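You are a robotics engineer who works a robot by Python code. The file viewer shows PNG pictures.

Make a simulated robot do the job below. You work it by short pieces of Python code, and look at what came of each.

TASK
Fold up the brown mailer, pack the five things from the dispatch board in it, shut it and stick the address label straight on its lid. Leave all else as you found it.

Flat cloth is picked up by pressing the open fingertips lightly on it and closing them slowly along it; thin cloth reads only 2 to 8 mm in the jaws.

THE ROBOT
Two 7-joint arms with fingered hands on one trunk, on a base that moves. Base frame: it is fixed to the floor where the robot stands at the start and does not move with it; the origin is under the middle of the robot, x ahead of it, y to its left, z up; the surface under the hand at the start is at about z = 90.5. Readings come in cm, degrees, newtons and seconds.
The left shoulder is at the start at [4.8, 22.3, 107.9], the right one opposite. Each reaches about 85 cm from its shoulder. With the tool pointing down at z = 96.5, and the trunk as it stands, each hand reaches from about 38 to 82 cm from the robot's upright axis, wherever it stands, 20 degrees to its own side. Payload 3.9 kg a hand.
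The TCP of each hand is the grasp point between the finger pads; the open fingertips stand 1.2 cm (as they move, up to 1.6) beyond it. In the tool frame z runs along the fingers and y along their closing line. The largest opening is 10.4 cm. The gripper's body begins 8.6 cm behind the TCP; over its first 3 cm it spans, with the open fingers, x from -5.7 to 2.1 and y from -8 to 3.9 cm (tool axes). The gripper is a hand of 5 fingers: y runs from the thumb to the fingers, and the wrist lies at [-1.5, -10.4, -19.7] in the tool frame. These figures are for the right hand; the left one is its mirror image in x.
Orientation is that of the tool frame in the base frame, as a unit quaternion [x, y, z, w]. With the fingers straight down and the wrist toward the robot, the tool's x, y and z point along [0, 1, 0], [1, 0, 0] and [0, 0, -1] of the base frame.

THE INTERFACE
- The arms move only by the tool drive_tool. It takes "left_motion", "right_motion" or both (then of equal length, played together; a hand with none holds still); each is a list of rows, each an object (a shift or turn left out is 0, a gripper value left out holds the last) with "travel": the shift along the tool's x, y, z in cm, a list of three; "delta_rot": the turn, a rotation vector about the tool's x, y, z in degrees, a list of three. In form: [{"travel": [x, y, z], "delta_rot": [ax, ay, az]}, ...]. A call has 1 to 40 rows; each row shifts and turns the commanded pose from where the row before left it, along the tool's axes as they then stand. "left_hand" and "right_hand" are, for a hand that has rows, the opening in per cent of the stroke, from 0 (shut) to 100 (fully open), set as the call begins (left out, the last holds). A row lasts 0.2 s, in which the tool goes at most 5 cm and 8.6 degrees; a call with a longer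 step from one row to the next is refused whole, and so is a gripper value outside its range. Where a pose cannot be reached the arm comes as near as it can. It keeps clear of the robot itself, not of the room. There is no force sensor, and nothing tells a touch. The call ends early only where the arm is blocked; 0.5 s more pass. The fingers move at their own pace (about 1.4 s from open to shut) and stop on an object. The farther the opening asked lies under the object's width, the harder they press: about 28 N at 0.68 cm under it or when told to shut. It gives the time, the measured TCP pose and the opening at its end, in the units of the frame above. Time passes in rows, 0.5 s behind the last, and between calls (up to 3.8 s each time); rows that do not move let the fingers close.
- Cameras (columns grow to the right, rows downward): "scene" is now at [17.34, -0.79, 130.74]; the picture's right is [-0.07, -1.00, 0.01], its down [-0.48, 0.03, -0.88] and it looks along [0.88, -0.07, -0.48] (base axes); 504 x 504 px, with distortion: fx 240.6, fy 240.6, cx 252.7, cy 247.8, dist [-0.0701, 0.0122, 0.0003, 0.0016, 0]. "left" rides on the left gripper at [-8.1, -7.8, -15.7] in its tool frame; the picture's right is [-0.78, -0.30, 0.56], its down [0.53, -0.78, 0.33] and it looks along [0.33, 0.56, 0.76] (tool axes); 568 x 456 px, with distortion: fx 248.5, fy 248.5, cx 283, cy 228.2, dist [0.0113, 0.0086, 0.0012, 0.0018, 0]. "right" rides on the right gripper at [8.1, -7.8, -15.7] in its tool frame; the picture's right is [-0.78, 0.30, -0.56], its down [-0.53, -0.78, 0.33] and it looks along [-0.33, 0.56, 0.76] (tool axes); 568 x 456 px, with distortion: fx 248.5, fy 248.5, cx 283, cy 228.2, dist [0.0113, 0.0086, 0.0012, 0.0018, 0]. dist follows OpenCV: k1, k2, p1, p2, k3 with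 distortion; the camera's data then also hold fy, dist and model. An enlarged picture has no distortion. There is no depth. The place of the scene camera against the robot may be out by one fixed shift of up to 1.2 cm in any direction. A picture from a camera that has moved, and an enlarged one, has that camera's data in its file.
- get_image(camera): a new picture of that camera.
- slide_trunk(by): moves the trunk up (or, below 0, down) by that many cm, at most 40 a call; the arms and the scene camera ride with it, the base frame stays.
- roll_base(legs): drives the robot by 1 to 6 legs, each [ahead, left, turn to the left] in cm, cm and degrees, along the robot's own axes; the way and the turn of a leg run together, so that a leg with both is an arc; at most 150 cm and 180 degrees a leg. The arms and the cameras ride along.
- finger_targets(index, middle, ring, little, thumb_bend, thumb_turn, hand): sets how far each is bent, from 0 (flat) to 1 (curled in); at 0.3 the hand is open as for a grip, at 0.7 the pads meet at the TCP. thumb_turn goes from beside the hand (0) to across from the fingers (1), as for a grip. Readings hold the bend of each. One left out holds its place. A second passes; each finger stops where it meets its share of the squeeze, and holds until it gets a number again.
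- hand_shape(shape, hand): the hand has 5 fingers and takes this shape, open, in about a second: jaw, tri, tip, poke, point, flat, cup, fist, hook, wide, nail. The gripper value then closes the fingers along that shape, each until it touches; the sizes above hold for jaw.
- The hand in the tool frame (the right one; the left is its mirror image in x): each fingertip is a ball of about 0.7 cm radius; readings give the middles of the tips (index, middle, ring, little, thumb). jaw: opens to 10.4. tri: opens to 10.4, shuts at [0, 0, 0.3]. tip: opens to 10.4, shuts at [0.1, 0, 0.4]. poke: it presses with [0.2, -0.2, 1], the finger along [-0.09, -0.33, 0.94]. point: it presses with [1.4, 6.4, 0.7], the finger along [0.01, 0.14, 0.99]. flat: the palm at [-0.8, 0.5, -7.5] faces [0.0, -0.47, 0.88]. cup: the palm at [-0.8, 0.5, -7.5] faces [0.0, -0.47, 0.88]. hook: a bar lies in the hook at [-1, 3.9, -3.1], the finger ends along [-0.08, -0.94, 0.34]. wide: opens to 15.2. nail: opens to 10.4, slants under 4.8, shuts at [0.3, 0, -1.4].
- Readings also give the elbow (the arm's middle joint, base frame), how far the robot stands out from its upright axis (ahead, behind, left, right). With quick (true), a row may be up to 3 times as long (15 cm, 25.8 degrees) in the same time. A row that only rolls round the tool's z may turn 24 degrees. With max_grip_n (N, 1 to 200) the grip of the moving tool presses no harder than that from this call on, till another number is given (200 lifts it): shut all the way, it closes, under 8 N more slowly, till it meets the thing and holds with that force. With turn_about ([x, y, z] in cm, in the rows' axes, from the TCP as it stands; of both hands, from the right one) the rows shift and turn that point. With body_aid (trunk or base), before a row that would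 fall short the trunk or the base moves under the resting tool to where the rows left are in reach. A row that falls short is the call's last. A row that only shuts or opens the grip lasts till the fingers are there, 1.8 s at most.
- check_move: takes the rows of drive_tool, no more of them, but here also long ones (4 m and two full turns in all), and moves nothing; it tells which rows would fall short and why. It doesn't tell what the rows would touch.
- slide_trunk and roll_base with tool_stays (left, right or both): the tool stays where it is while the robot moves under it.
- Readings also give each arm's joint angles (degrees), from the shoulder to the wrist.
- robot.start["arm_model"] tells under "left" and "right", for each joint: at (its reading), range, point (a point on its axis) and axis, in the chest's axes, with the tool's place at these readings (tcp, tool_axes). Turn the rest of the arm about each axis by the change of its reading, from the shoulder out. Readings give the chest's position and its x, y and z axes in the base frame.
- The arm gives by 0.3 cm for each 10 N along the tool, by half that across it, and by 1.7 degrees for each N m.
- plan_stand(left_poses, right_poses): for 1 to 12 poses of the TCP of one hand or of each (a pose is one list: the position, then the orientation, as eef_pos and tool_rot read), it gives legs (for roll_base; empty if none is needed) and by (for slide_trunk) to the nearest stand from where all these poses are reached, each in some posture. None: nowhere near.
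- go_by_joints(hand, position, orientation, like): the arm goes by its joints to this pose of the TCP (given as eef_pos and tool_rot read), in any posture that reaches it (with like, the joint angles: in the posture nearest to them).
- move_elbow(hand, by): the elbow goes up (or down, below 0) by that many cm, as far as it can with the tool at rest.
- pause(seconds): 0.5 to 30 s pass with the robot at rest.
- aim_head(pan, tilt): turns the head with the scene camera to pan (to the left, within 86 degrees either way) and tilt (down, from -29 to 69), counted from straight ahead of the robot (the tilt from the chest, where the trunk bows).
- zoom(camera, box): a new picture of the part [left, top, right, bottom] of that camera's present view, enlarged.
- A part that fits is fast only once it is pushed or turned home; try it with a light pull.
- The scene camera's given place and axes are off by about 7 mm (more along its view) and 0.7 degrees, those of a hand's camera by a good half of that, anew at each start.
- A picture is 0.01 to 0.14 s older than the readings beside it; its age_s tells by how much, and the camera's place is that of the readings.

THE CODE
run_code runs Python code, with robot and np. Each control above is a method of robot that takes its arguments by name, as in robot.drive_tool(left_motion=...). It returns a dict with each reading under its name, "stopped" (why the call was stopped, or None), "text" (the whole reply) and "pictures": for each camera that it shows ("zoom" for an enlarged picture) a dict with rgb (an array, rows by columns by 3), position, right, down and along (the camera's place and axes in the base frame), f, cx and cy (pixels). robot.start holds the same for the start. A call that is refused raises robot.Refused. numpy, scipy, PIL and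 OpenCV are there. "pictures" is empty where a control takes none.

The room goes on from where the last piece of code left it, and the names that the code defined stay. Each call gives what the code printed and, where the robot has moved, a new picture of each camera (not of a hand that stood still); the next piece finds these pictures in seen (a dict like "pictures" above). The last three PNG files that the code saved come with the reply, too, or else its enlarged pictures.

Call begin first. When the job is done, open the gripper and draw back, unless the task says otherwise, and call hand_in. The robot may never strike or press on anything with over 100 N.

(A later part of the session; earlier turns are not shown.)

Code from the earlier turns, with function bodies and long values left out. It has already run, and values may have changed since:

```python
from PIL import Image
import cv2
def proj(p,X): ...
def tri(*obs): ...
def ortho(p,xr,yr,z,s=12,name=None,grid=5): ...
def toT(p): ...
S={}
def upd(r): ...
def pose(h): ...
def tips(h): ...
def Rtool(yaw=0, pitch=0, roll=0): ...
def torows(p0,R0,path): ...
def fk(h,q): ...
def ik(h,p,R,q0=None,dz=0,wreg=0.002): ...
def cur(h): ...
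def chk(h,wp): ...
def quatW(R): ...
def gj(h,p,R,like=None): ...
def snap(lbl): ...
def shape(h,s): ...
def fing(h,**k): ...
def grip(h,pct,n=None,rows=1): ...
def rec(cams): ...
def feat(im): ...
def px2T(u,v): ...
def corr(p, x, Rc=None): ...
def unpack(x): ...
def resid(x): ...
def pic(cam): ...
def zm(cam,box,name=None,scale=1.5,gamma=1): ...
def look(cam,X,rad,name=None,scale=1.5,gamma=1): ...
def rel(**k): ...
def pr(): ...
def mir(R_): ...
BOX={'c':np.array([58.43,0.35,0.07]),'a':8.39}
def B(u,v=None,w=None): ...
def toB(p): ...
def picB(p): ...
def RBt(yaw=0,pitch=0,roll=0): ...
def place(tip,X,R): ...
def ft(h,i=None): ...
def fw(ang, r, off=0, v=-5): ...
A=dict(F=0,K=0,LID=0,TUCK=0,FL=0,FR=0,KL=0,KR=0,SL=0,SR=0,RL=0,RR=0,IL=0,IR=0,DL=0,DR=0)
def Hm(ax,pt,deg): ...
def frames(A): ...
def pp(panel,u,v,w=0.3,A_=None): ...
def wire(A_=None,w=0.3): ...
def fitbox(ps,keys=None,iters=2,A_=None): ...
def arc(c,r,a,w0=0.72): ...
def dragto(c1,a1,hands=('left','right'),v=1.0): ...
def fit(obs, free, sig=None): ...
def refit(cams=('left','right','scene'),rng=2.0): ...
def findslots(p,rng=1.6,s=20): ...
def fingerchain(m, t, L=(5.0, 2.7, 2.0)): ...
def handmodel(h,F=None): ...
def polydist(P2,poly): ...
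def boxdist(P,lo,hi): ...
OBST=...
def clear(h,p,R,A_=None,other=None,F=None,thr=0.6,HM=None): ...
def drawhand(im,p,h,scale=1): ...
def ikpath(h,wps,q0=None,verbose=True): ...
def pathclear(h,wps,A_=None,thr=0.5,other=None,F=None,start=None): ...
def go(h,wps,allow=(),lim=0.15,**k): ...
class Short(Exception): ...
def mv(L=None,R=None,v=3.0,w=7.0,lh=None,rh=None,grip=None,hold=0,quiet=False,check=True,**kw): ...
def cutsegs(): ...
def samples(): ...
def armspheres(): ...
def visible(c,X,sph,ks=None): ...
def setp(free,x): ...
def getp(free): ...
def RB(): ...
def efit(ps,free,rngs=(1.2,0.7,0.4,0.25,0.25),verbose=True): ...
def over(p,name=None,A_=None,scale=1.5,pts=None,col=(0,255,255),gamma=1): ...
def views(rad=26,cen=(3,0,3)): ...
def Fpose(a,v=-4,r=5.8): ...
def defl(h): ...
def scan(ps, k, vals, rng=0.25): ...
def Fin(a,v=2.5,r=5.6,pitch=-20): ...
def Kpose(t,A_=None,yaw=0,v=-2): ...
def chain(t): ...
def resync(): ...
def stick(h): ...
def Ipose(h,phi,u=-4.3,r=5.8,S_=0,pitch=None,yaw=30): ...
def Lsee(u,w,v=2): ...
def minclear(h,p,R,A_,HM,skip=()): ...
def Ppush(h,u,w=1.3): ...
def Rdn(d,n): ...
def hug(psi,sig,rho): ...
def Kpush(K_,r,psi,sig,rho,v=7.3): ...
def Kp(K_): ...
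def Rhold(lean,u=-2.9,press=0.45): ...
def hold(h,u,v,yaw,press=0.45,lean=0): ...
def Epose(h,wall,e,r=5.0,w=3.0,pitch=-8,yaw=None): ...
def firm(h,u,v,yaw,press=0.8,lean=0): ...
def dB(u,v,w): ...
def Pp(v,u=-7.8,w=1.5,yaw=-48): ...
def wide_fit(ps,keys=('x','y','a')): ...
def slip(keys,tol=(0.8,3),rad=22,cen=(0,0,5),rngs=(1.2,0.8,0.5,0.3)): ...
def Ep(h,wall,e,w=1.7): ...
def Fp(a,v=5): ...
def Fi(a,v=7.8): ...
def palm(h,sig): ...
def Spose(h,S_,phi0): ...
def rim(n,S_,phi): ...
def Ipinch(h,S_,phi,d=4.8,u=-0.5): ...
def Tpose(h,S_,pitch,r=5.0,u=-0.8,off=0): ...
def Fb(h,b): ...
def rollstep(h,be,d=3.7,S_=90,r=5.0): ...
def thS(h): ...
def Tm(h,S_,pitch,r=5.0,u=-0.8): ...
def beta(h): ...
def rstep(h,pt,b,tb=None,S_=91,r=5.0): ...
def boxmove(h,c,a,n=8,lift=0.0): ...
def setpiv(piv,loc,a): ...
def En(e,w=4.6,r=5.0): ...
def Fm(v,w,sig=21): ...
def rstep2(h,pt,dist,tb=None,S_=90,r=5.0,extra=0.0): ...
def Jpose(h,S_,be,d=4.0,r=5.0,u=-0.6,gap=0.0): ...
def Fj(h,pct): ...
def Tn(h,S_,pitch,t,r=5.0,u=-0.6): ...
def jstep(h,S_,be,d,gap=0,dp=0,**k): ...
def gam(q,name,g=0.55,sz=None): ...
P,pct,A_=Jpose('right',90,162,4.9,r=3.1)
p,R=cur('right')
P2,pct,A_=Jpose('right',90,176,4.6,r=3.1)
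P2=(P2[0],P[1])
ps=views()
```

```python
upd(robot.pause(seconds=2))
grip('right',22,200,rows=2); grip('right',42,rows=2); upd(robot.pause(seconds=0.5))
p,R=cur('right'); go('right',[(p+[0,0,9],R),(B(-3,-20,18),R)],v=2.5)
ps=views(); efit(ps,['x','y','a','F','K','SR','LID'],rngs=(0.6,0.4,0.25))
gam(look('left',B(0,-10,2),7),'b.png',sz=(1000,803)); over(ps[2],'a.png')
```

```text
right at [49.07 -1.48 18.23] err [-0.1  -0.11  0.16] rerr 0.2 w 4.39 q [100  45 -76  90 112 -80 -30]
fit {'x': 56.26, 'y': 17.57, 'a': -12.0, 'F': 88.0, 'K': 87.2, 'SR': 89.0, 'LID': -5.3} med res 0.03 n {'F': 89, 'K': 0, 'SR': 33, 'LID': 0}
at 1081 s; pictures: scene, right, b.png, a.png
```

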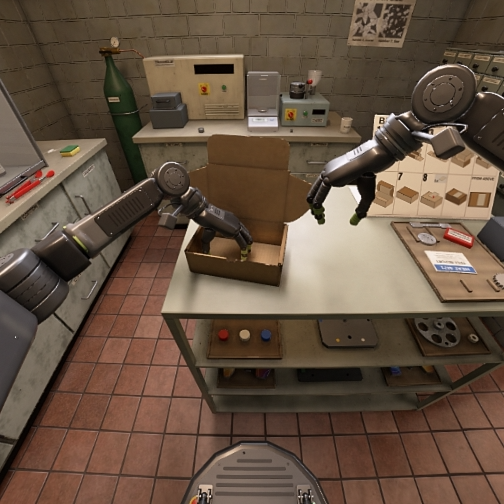

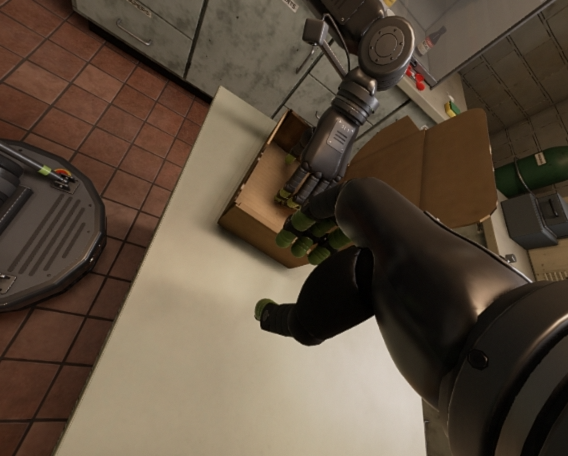

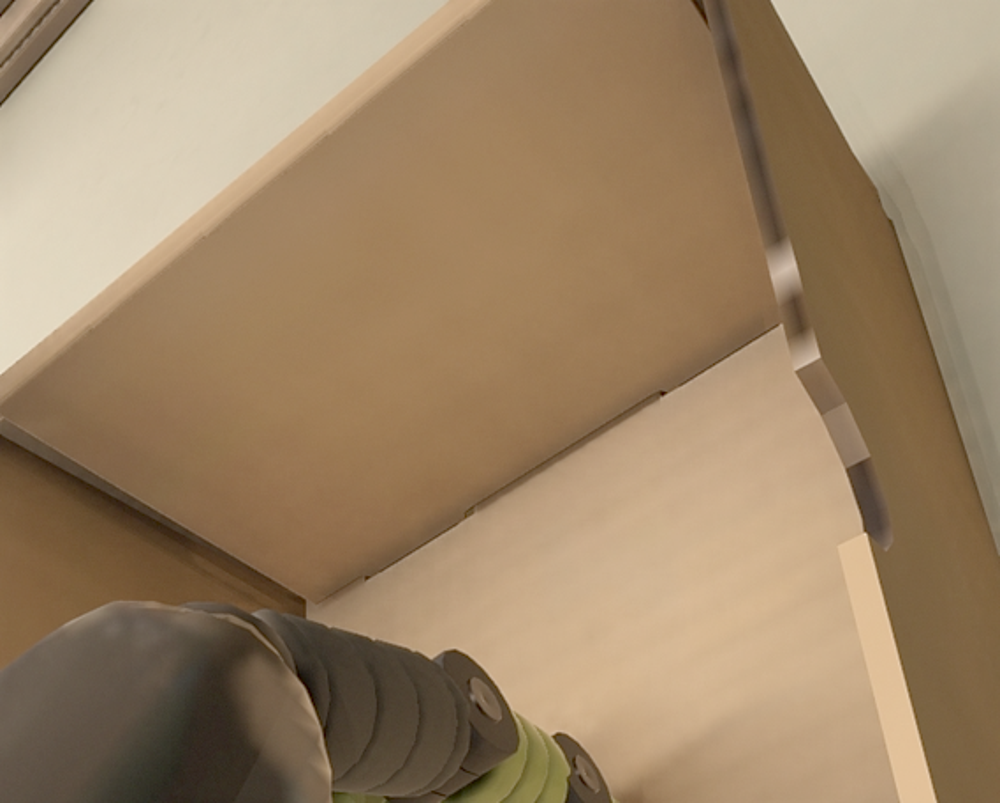

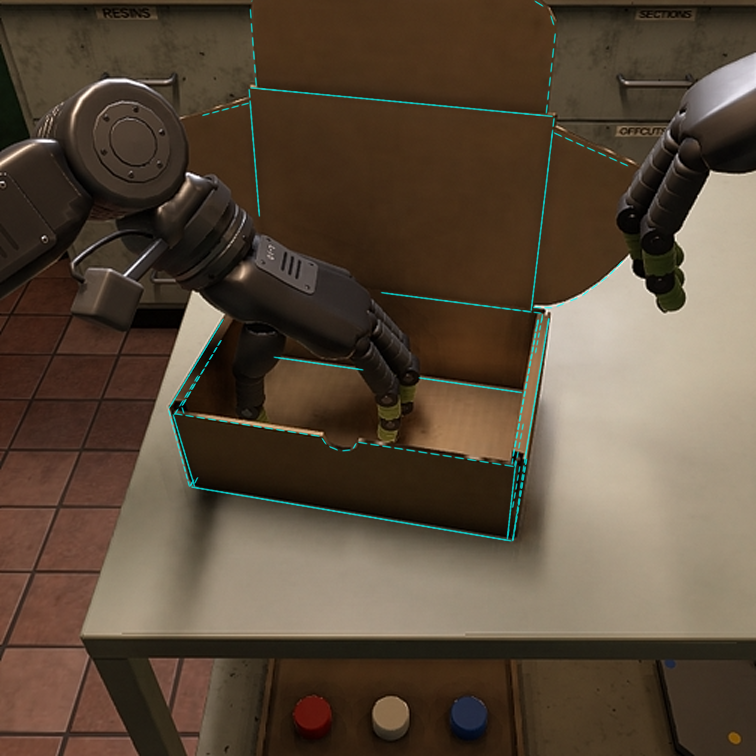

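```python
p,R=cur('right'); mv(R=[(np.array([45,-30,22.]),Rtool(45,0))],quiet=True)
p,R=cur('left'); mv(L=[(p+[0,0,2],R),(p+dB(0,-0.5,10),R)],v=2,quiet=True); grip('left',45); 
Pl=(B(-0.3,10.52,4.6),RBt(-90,-3)); go('left',[(Pl[0]+[0,0,7],Pl[1]),Pl],v=2)
grip('left',0,15,rows=2); print(S['left_width'],ft('left')[:,1])
ps=views(); a0=BOX['a']; piv=B(-0.3,10.5,0); best=None
setpiv(piv,(-0.3,10.5,0),a0+5); efit(ps,['x','y','a'],rngs=(2.5,2,1.5,1,0.6,0.3)); over(ps[2],'a.png')
```

```text
left at [58.32 27.83  4.67] err [ 0.16 -0.1   0.  ] rerr 0.2 w 4.71 q [ 83  25 -66  55 103 -91 -73]
0.44 [ 0.63  0.59  0.61  0.38 -1.46]
fit {'x': 56.49, 'y': 17.85, 'a': -10.6} med res 0.07 n {}
at 1092 s; pictures: scene, right, left, a.png
```

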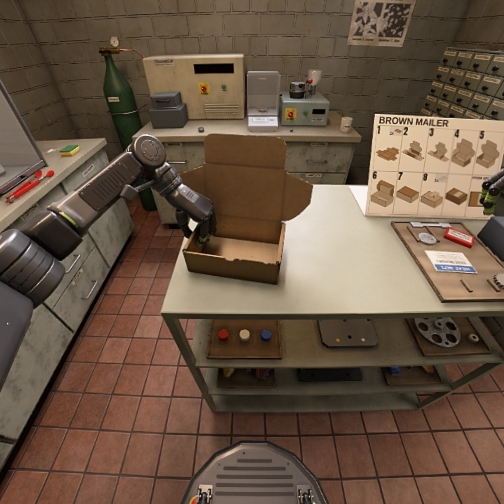

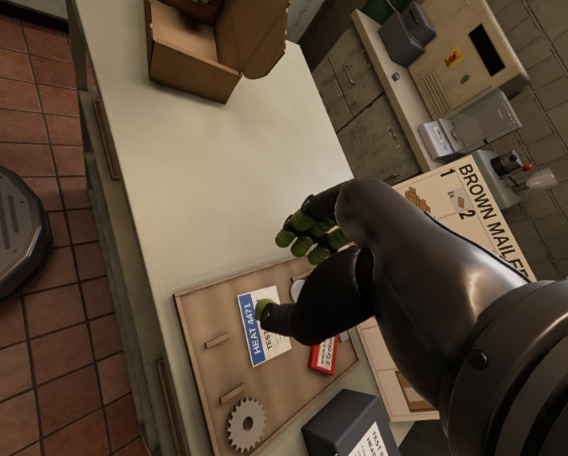

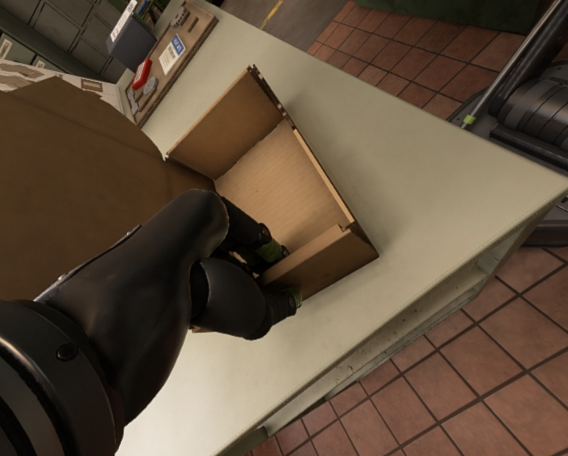

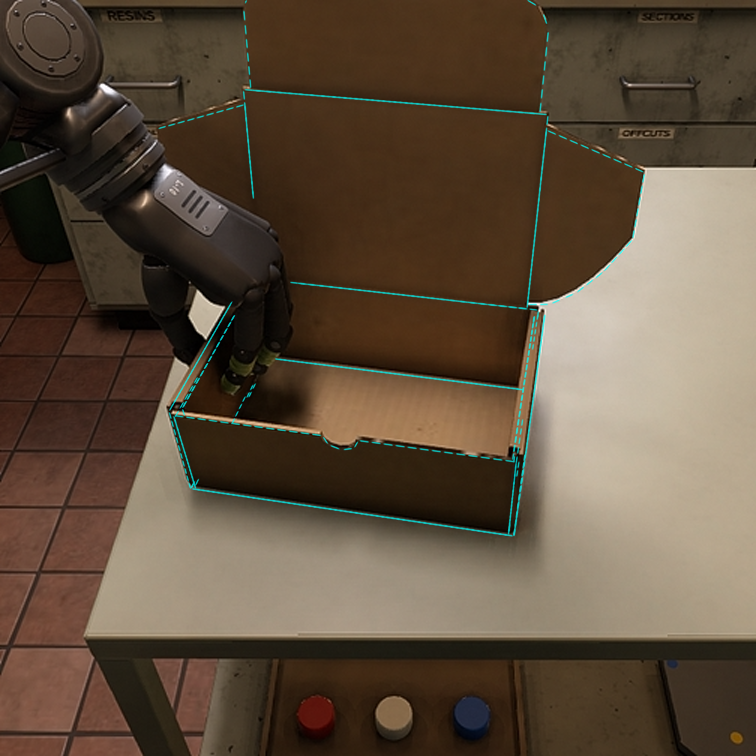

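```python
W=boxmove('left',(56,1),-5,n=6,lift=0.05); mv(L=W,v=1.5,w=4); BOX['c'][:2]=(56,1); BOX['a']=-5
grip('left',45,200,rows=2); p,R=cur('left'); go('left',[(p+[0,0,8],R),(np.array([44,34,20.]),Rtool(-55,0))],v=2.5)
ps=views(); efit(ps,['x','y','a'],rngs=(2,1.5,1,0.6,0.3)); print(BOX)
r=upd(robot.roll_base(legs=[[0,-30,0]])); print(r['stopped'],toT(np.r_[S['robot x, y, heading'][:2],90.5]),S['robot x, y, heading'][2]); resync()
print(pose('right')[0],pose('left')[0])
upd(robot.aim_head(pan=-20,tilt=42))
q=look('scene',[57,-38.5,1],19); Image.fromarray(q['rgb']).resize((1008,1008),Image.LANCZOS).save('a.png')
```

```text
left at [56.53 11.29  4.65] err [-0.15  0.1  -0.07] rerr 0.4 w 0.1 q [ 83   9 -69  56  98 -80 -54]
left at [43.87 34.07 20.06] err [-0.13  0.07  0.06] rerr 0.6 w 4.48 q [ 91  60 -59 111 101 -80  -2]
fit {'x': 56.25, 'y': 1.13, 'a': -4.0} med res 0.02 n {}
{'c': array([56.25,  1.13,  0.07]), 'a': np.float64(-3.985991591615789), 'p': 0}
None [  0.73 -15.52   0.  ] -16.0
[ 44.72 -59.89  21.94] [43.72  4.46 19.84]
at 1107 s; pictures: scene, right, left, a.png
```

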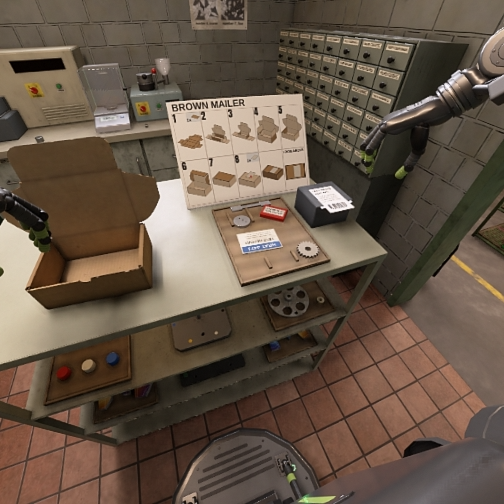

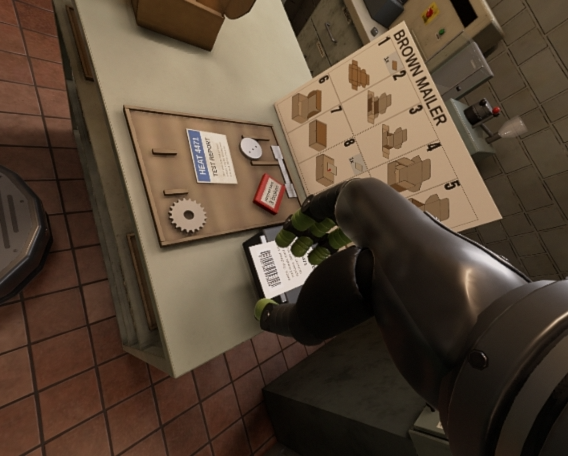

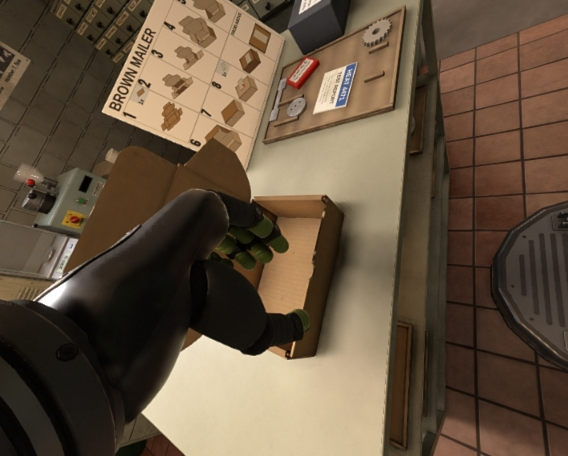

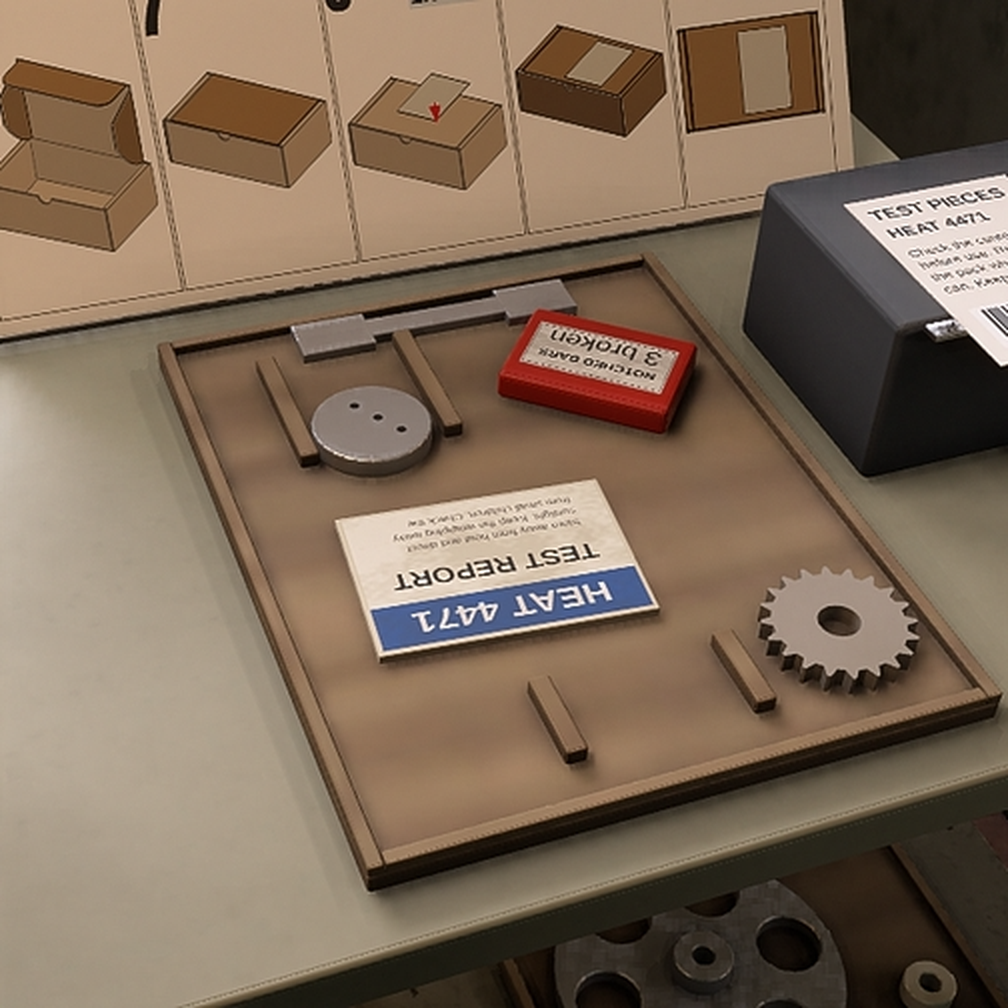

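```python
qs=q; qr=look('right',[57,-38.5,1],19); ql=look('left',[57,-38.5,1],19)
Image.fromarray(qr['rgb']).resize((1136,912),Image.LANCZOS).save('b.png'); Image.fromarray(ql['rgb']).resize((1136,912),Image.LANCZOS).save('c.png')
```

```text
at 1107 s; pictures: b.png, c.png
```

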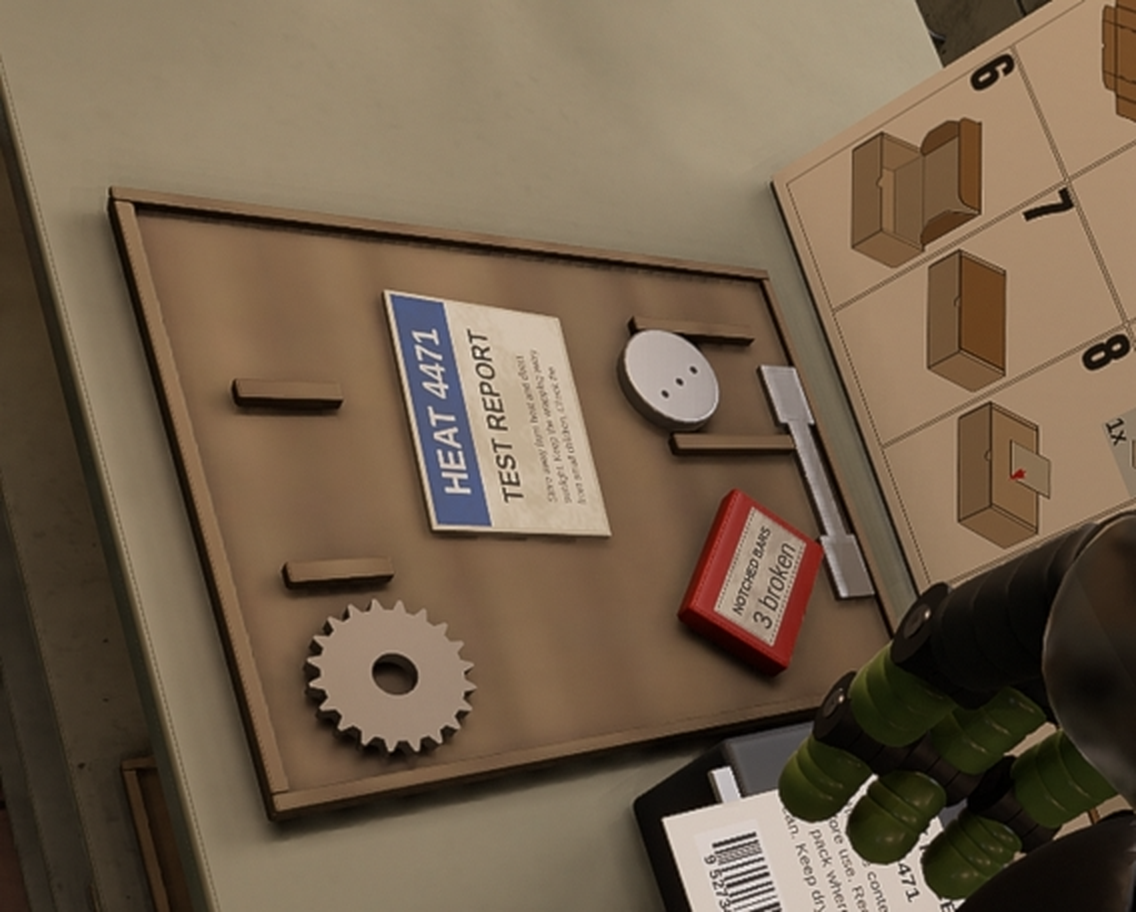

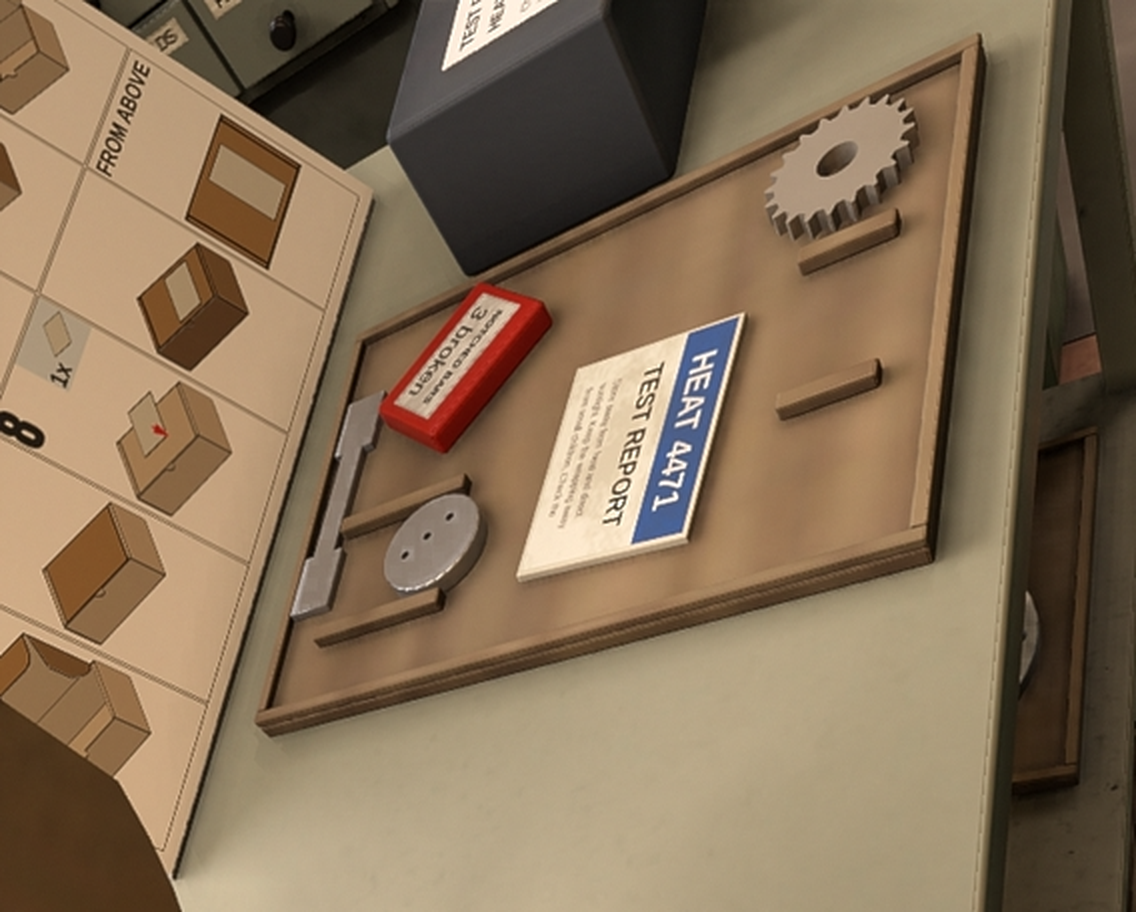

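```python
def t3(a,b,c):
    o=[(q_,(np.array(x,float)+.5)/2-.5) for q_,x in zip((qs,qr,ql),(a,b,c)) if x is not None]; return tri(*o)
PT={'bk_nl':((380,657),(385,291),(686,537)),'bk_nr':((659,606),(432,530),(745,314)),'bk_fr':((597,479),(610,535),(579,367)),'bk_fl':((335,519),(560,317),(517,576)),
'disc':((378,417),(679,382),(427,536)),'spr':((838,620),(395,674),(837,158)),
'rb_nl':((502,375),(736,491),(438,438)),'rb_nr':((668,408),(682,610),(542,303)),'rb_fr':((697,343),(784,668),(478,285)),'rb_fl':((541,311),(822,546),(381,406)),
'bar_ln':((302,355),(761,366),(322,607)),'bar_lf':((291,326),(793,366),(292,616)),'bar_rn':((577,306),(841,597),(384,393)),'bar_rf':((562,279),(873,594),(353,403)),
'tray_nl_top':((364,868),(110,188),(928,541)),'tray_fl_top':((159,343),(767,271),(256,720))}
OB={}
for k,v in PT.items(): X,e=t3(*v); OB[k]=X; print(k,X,e)
ortho(qr,(41,74),(-51,-26),1.3,s=30,name='a.png',grid=2); ortho(qs,(41,74),(-51,-26),1.3,s=30,name='b.png',grid=2)
```

```text
bk_nl [ 51.18 -31.29   1.09] [0.1, 0.11, 0.16]
bk_nr [ 50.18 -41.6    1.07] [0.16, 0.02, 0.16]
bk_fr [ 57.4  -42.34   1.13] [0.09, 0.08, 0.15]
bk_fl [ 58.49 -31.97   1.15] [0.1, 0.17, 0.22]
disc [ 63.24 -35.29   1.61] [0.1, 0.1, 0.16]
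spr [ 47.08 -47.16   1.55] [0.1, 0.02, 0.12]
rb_nl [ 64.   -40.93   1.71] [0.15, 0.17, 0.3]
rb_nr [ 59.36 -46.22   1.91] [0.31, 0.19, 0.17]
rb_fr [ 63.32 -49.44   1.81] [0.17, 0.06, 0.13]
rb_fl [ 67.56 -44.07   1.97] [0.1, 0.17, 0.17]
bar_ln [ 68.99 -33.83   1.04] [0.08, 0.07, 0.1]
bar_lf [ 70.84 -33.88   1.18] [0.14, 0.14, 0.23]
bar_rn [ 68.55 -46.28   1.01] [0.11, 0.1, 0.17]
bar_rf [ 70.43 -46.38   1.16] [0.13, 0.12, 0.22]
tray_nl_top [ 42.57 -27.93   1.16] [0.18, 0.04, 0.21]
tray_fl_top [ 71.47 -28.3    1.18] [0.1, 0.18, 0.24]
at 1107 s; pictures: a.png, b.png
```

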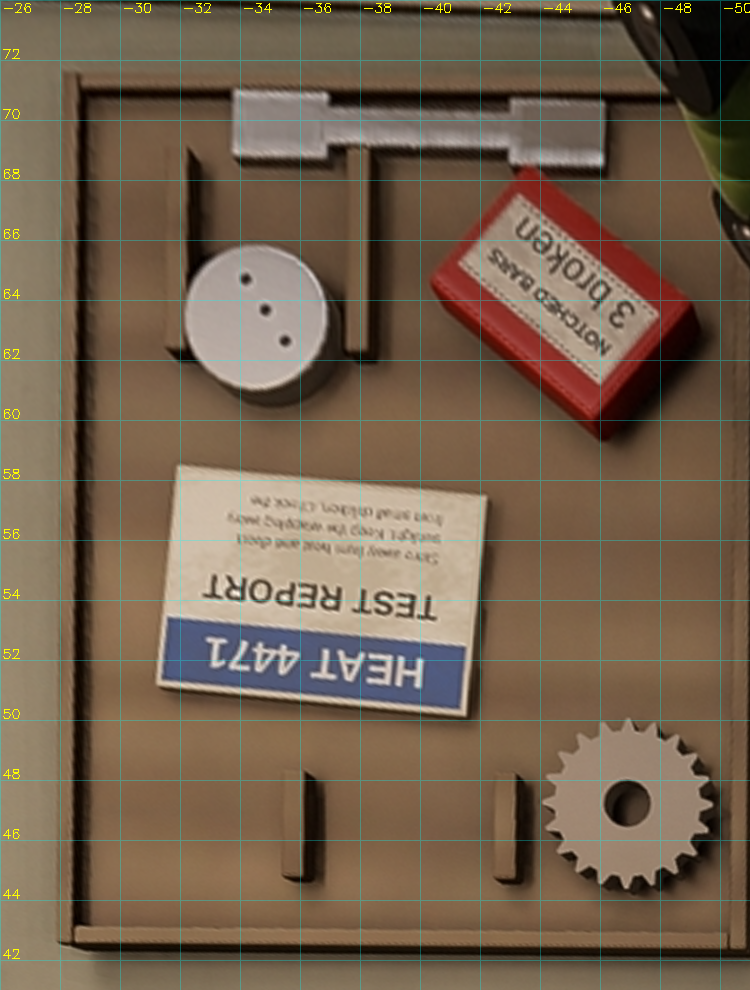

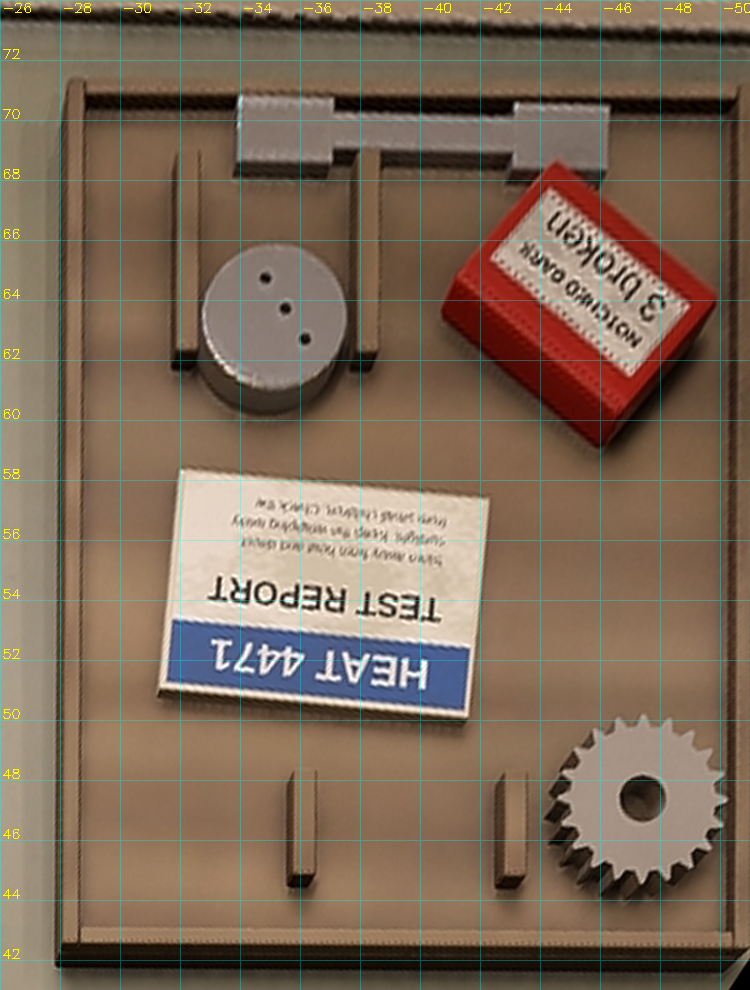

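```python
ZB=0.65
OBST['tray']=([42.3,-50.7,0],[71.6,-27.9,0.62])
bkc=np.mean([OB[k] for k in('bk_nl','bk_nr','bk_fr','bk_fl')],0); print(bkc)
picks={'bk':(np.r_[bkc[:2],1.7],-5.6,80),'rb':(np.array([63.55,-45.15,1.8]),-40,58),'spr':(np.array([47.1,-47.15,1.8]),0,65),'disc':(np.array([63.25,-35.3,1.8]),0,58),'bar':(np.array([69.7,-40.3,2.5]),-2,25)}
places={'bk':(B(0,-3,1.5),RBt(90),80),'rb':(B(0.3,4.6,1.5),RBt(0),58),'spr':(B(0,-3,2.0),RBt(90),65),'disc':(B(0,4.6,2.7),RBt(0),58),'bar':(B(4.5,0,2.5),RBt(0,20),25)}
for k,(X,yw,pct) in picks.items():
    P=(X,Rtool(yw)); print(k,'pick',clear('right',*P,F=Fj('right',pct),thr=1.5,other=False)); ikpath('right',[(X+[0,0,12],P[1]),P])
    X2,R2,pct=places[k]; print('  place',clear('right',X2,R2,F=Fj('right',pct),thr=1.0,other=False)); ikpath('right',[(X+[0,0,12],P[1]),(X2+[0,0,12],R2),(X2,R2)])
```

```text
[ 54.31 -36.8    1.11]
bk pick {'table:t0': 0.5, 'table:t1': 0.5, 'table:t2': 0.9, 'table:t4': 0.6, 'tray:t0': -0.0, 'tray:t1': -0.1, 'tray:t2': 0.4, 'tray:t4': 0.0}
right ik worst 0.0 qmin [ 81.  47. -79. 105.  49. -88.  59.] qmax [ 93.  49. -74. 107.  62. -76.  65.]
  place {'BASE:t0': 0.1, 'BASE:t1': 0.0, 'BASE:t2': 0.5, 'BASE:t4': 0.1, 'FR:t4': 0.8, 'FR:th': 0.8, 'KR:t4': 0.8, 'KR:th': 0.8, 'IR:t4': 0.4, 'IR:th': 0.4, 'table:t0': 0.4, 'table:t1': 0.3, 'table:t2': 0.8, 'table:t4': 0.4}
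right ik worst 0.0 qmin [ 79.  -8. -74.  43.  62. -88. -42.] qmax [ 93.  47. -58. 105.  87. -71.  59.]
rb pick {'table:t0': 0.6, 'table:t1': 0.6, 'table:t2': 1.0, 'table:t4': 0.7, 'tray:t0': 0.1, 'tray:t1': 0.0, 'tray:t2': 0.5, 'tray:t4': 0.1, 'disp:f1': 1.2, 'disp:f2': -0.1, 'disp:f3': -0.1, 'disp:t2': 0.3, 'disp:t3': -0.2}
right ik worst 0.0 qmin [ 86.  37. -84.  75.  48. -93.  73.] qmax [ 98.  38. -81.  78.  54. -83.  81.]
  place {'BASE:t0': 0.1, 'BASE:t1': 0.0, 'BASE:t2': 0.5, 'BASE:t4': 0.1, 'K:f1': 0.6, 'K:f2': 0.6, 'K:t1': 1.0, 'K:t2': 1.0, 'table:t0': 0.4, 'table:t1': 0.3, 'table:t2': 0.8, 'table:t4': 0.4}
right ik worst 1.57 qmin [ 89. -22. -90.  46.  50. -93.  73.] qmax [104.  37. -81.  75.  65. -77.  77.]
spr pick {'table:t0': 0.6, 'table:t1': 0.6, 'table:t2': 1.0, 'table:t4': 0.7, 'tray:t0': 0.1, 'tray:t1': 0.0, 'tray:t2': 0.5, 'tray:t4': 0.1, 'disp:f2': 1.2}
right ik worst 0.0 qmin [ 80.  71. -80. 117.  57. -79.  45.] qmax [ 93.  73. -72. 119.  72. -64.  52.]
  place {'BASE:t0': 0.6, 'BASE:t1': 0.5, 'BASE:t2': 1.0, 'BASE:t4': 0.6, 'IR:t4': 0.9, 'IR:th': 0.9, 'table:t0': 0.9, 'table:t1': 0.8, 'table:t4': 0.9}
right ik worst 0.0 qmin [ 81.  -7. -72.  43.  72. -79. -42.] qmax [ 93.  71. -63. 117.  92. -69.  45.]
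disc pick {'table:t0': 0.6, 'table:t1': 0.6, 'table:t2': 1.0, 'table:t4': 0.7, 'tray:t0': 0.1, 'tray:t1': 0.0, 'tray:t2': 0.5, 'tray:t4': 0.1}
right ik worst 0.0 qmin [ 85.  36. -82.  81.  56. -77.  44.] qmax [ 96.  38. -78.  83.  64. -66.  50.]
  place {'K:f1': 0.9}
right ik worst 1.57 qmin [ 90. -22. -90.  46.  51. -81.  44.] qmax [106.  36. -78.  81.  67. -77.  77.]
bar pick {'table:t0': 1.3, 'table:t1': 1.3, 'table:t4': 1.4, 'tray:t0': 0.8, 'tray:t1': 0.7, 'tray:t2': 1.2, 'tray:t4': 0.8, 'card:f0': 0.5, 'card:f1': 0.0, 'card:f2': 0.2, 'card:palm': 1.2, 'card:t0': 1.3, 'card:t1': 1.1, 'card:t2': 1.1}
right ik worst 0.0 qmin [ 89.  31. -86.  58.  65. -70.  30.] qmax [ 99.  32. -83.  61.  71. -59.  36.]
  place {'BASE:t4': 0.4, 'K:f0': -0.8, 'K:f1': -0.8, 'K:f2': -0.8, 'K:f3': 0.2, 'K:t0': -0.8, 'K:t1': -0.7, 'K:t2': -0.8, 'K:t3': 0.1, 'LID:f0': -0.6, 'LID:f1': -0.8, 'LID:f2': -0.8, 'LID:f3': 0.5, 'LID:t3': 0.8, 'table:t4': 0.7}
right ik worst 0.0 qmin [ 89. -15. -99.  58.  32. -81.  30.] qmax [100.  31. -83.  61.  71. -70.  91.]
at 1107 s; pictures: none, as the robot has not moved
```

```python
p,R=cur('left'); mv(L=[(np.array([36,24,22.]),Rtool(-45,0))],quiet=True)
X,yw,pct=picks['bk']; R=Rtool(yw); grip('right',81,200)
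go('right',[(X+[0,0,14],R),(X+[0,0,2.0],R)],v=3,hold=2)
q=look('right',np.r_[bkc[:2],1],9); T_=tips('right'); print(T_.round(2))
def mark(q,pts,name,scale=1.5,g=0.8):
    im=cv2.resize(np.clip(255*(q['rgb']/255.)**g,0,255).astype(np.uint8),None,fx=scale,fy=scale,interpolation=cv2.INTER_CUBIC)
    for X in pts:
        u=(proj(q,np.asarray(X,float))+0.5)*scale-0.5
        if np.all(np.abs(u)<5000): cv2.drawMarker(im,(int(round(u[0])),int(round(u[1]))),(0,255,255),cv2.MARKER_CROSS,9,1)
    Image.fromarray(im).save(name)
mark(q,list(T_)+[OB[k] for k in('bk_nl','bk_nr','bk_fr','bk_fl')],'a.png'); mark(look('left',np.r_[bkc[:2],1],9),list(T_)+[OB[k] for k in('bk_nl','bk_nr','bk_fr','bk_fl')],'b.png')
```

```text
right at [ 54.18 -36.64   3.66] err [-0.13  0.16 -0.04] rerr 0.3 w 8.35 q [ 89  50 -87 107  54 -74  68]
[[ 59.18 -36.54   3.28]
 [ 58.93 -38.14   3.2 ]
 [ 58.88 -39.89   3.65]
 [ 58.72 -41.28   5.15]
 [ 49.19 -36.21   3.37]]
at 1114 s; pictures: scene, right, left, a.png, b.png
```

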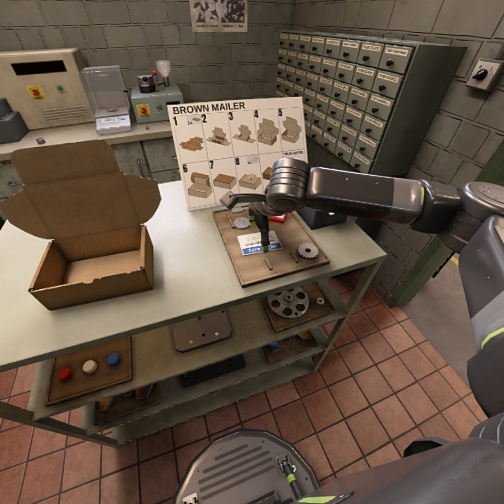

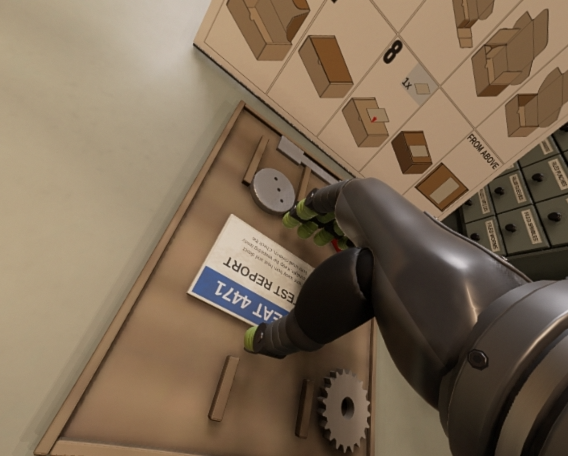

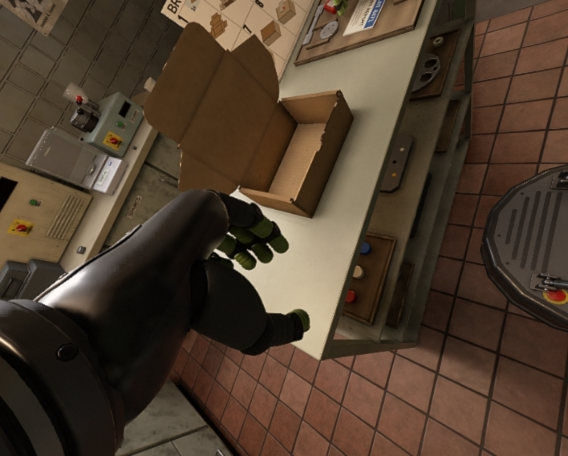

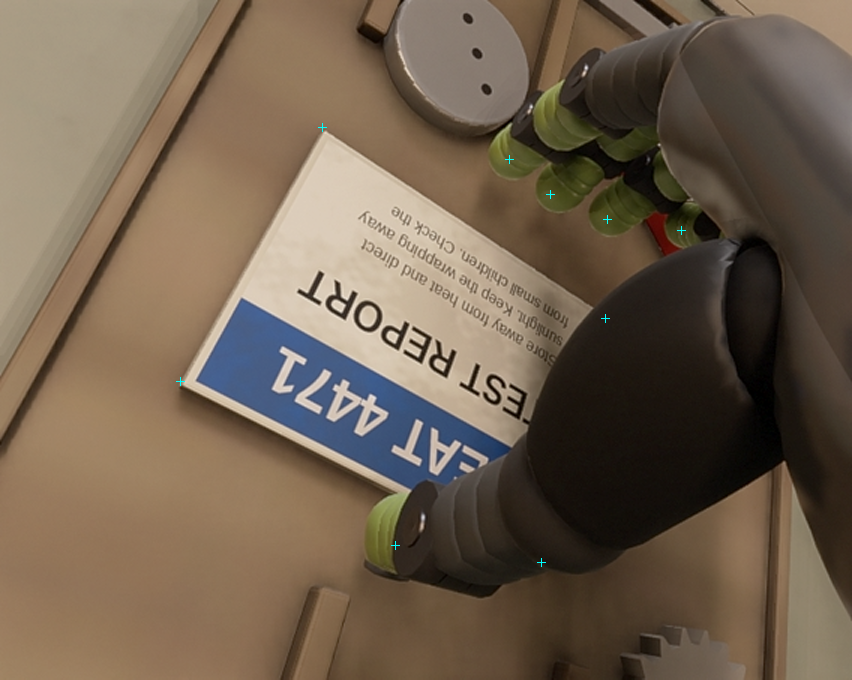

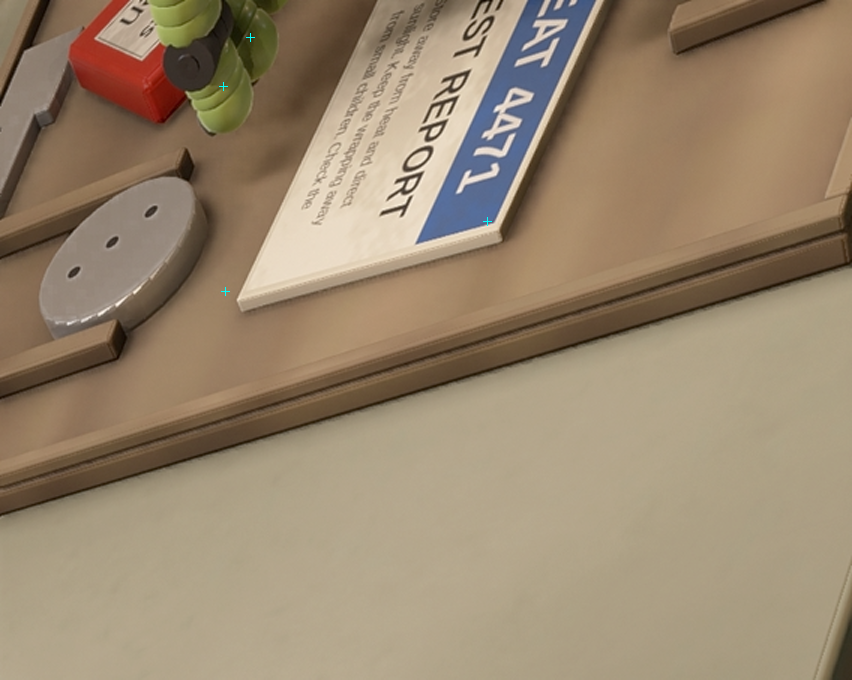

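```python
mv(R=[(X+[0.1,0,-0.1],R)],v=0.7,hold=2); print(tips('right').round(2))
grip('right',0,10,rows=2); upd(robot.pause(seconds=0.5)); print(S['right_width'],tips('right').round(2))
mv(R=[(X+[0.1,0,2.5],R)],v=0.5,hold=2); print(S['right_width'],tips('right').round(2))
mark(look('right',np.r_[bkc[:2],2],9),[],'a.png'); mark(look('left',np.r_[bkc[:2],2],9),[],'b.png')
```

```text
right at [ 54.5  -36.84   1.91] err [ 0.09 -0.04  0.31] rerr 0.3 w 8.3 q [ 86  49 -89 106  51 -72  69]
[[ 59.5  -36.76   1.57]
 [ 59.26 -38.41   1.63]
 [ 59.18 -40.1    1.94]
 [ 59.01 -41.49   3.45]
 [ 49.51 -36.4    1.58]]
6.49 [[ 58.68 -36.55   1.43]
 [ 58.5  -38.27   1.56]
 [ 58.   -39.89   1.9 ]
 [ 57.96 -41.26   3.13]
 [ 50.57 -36.39   1.56]]
right at [ 54.3  -36.9    4.08] err [-0.11 -0.09 -0.12] rerr 0.2 w 5.46 q [ 88  50 -87 107  54 -74  67]
5.46 [[ 57.97 -36.7    3.68]
 [ 58.08 -38.41   3.61]
 [ 57.   -39.78   4.06]
 [ 57.31 -41.36   5.17]
 [ 51.08 -36.57   3.78]]
at 1119 s; pictures: scene, right, a.png, b.png
```

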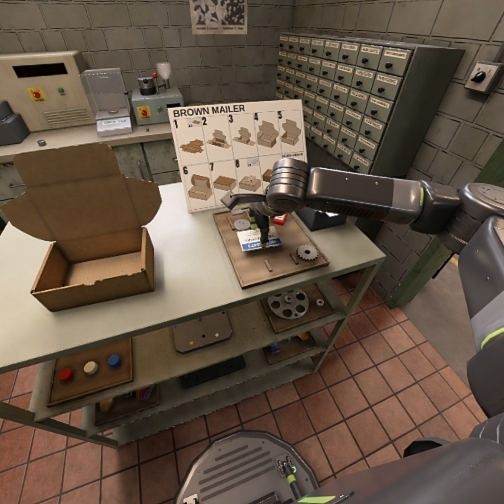

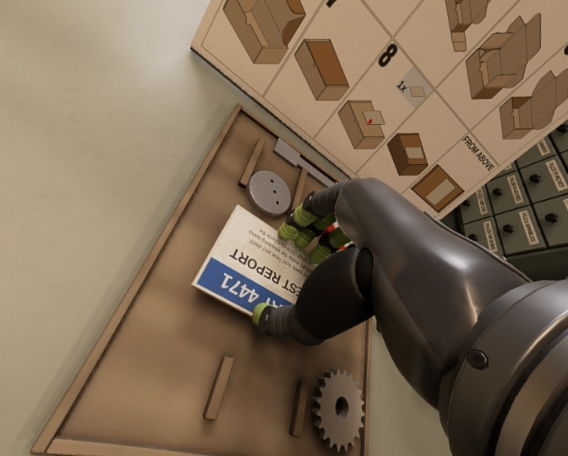

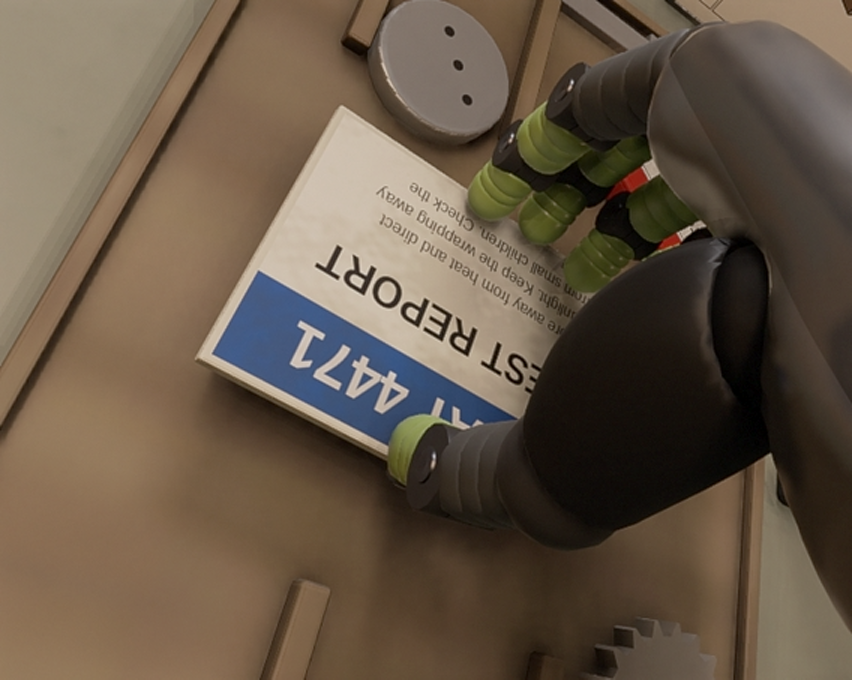

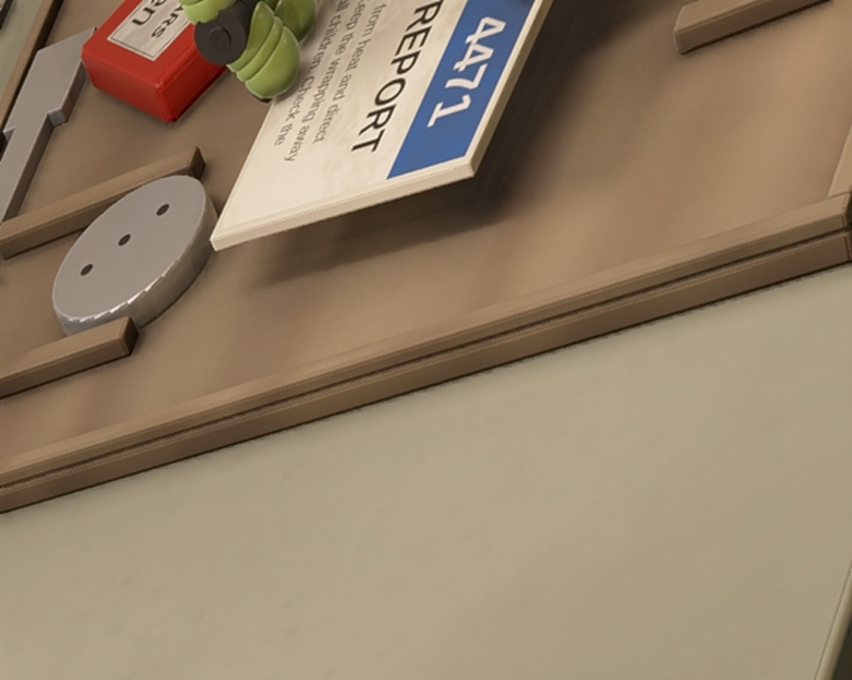

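```python
mv(R=[(X+[0.1,0,1.0],R)],v=0.5,hold=2); print(S['right_width'],ft('right').round(2).tolist())
for i in range(3):
    upd(robot.pause(seconds=2)); print(S['right_width'],ft('right').round(2).tolist())
T_=tips('right'); mark(look('left',T_[0],3),[T_[0],T_[1]],'b.png'); mark(look('scene',T_[4],4),[T_[4]],'c.png'); mark(look('right',T_[4],3),[T_[4]],'a.png')
```

```text
right at [ 54.42 -36.75   2.63] err [ 0.01  0.05 -0.07] rerr 0.3 w 5.48 q [ 87  49 -88 107  52 -73  68]
5.48 [[0.55, 3.64, 0.39], [-1.14, 3.91, 0.46], [-2.61, 2.97, 0.01], [-4.15, 3.43, -1.1], [0.01, -3.23, 0.31]]
5.48 [[0.55, 3.64, 0.39], [-1.14, 3.91, 0.46], [-2.61, 2.97, 0.01], [-4.15, 3.43, -1.1], [0.01, -3.23, 0.31]]
5.48 [[0.55, 3.64, 0.39], [-1.14, 3.91, 0.46], [-2.61, 2.97, 0.01], [-4.15, 3.43, -1.1], [0.01, -3.23, 0.31]]
5.48 [[0.55, 3.64, 0.39], [-1.14, 3.91, 0.46], [-2.61, 2.97, 0.01], [-4.15, 3.43, -1.1], [0.01, -3.23, 0.31]]
at 1126 s; pictures: scene, right, b.png, c.png, a.png
```

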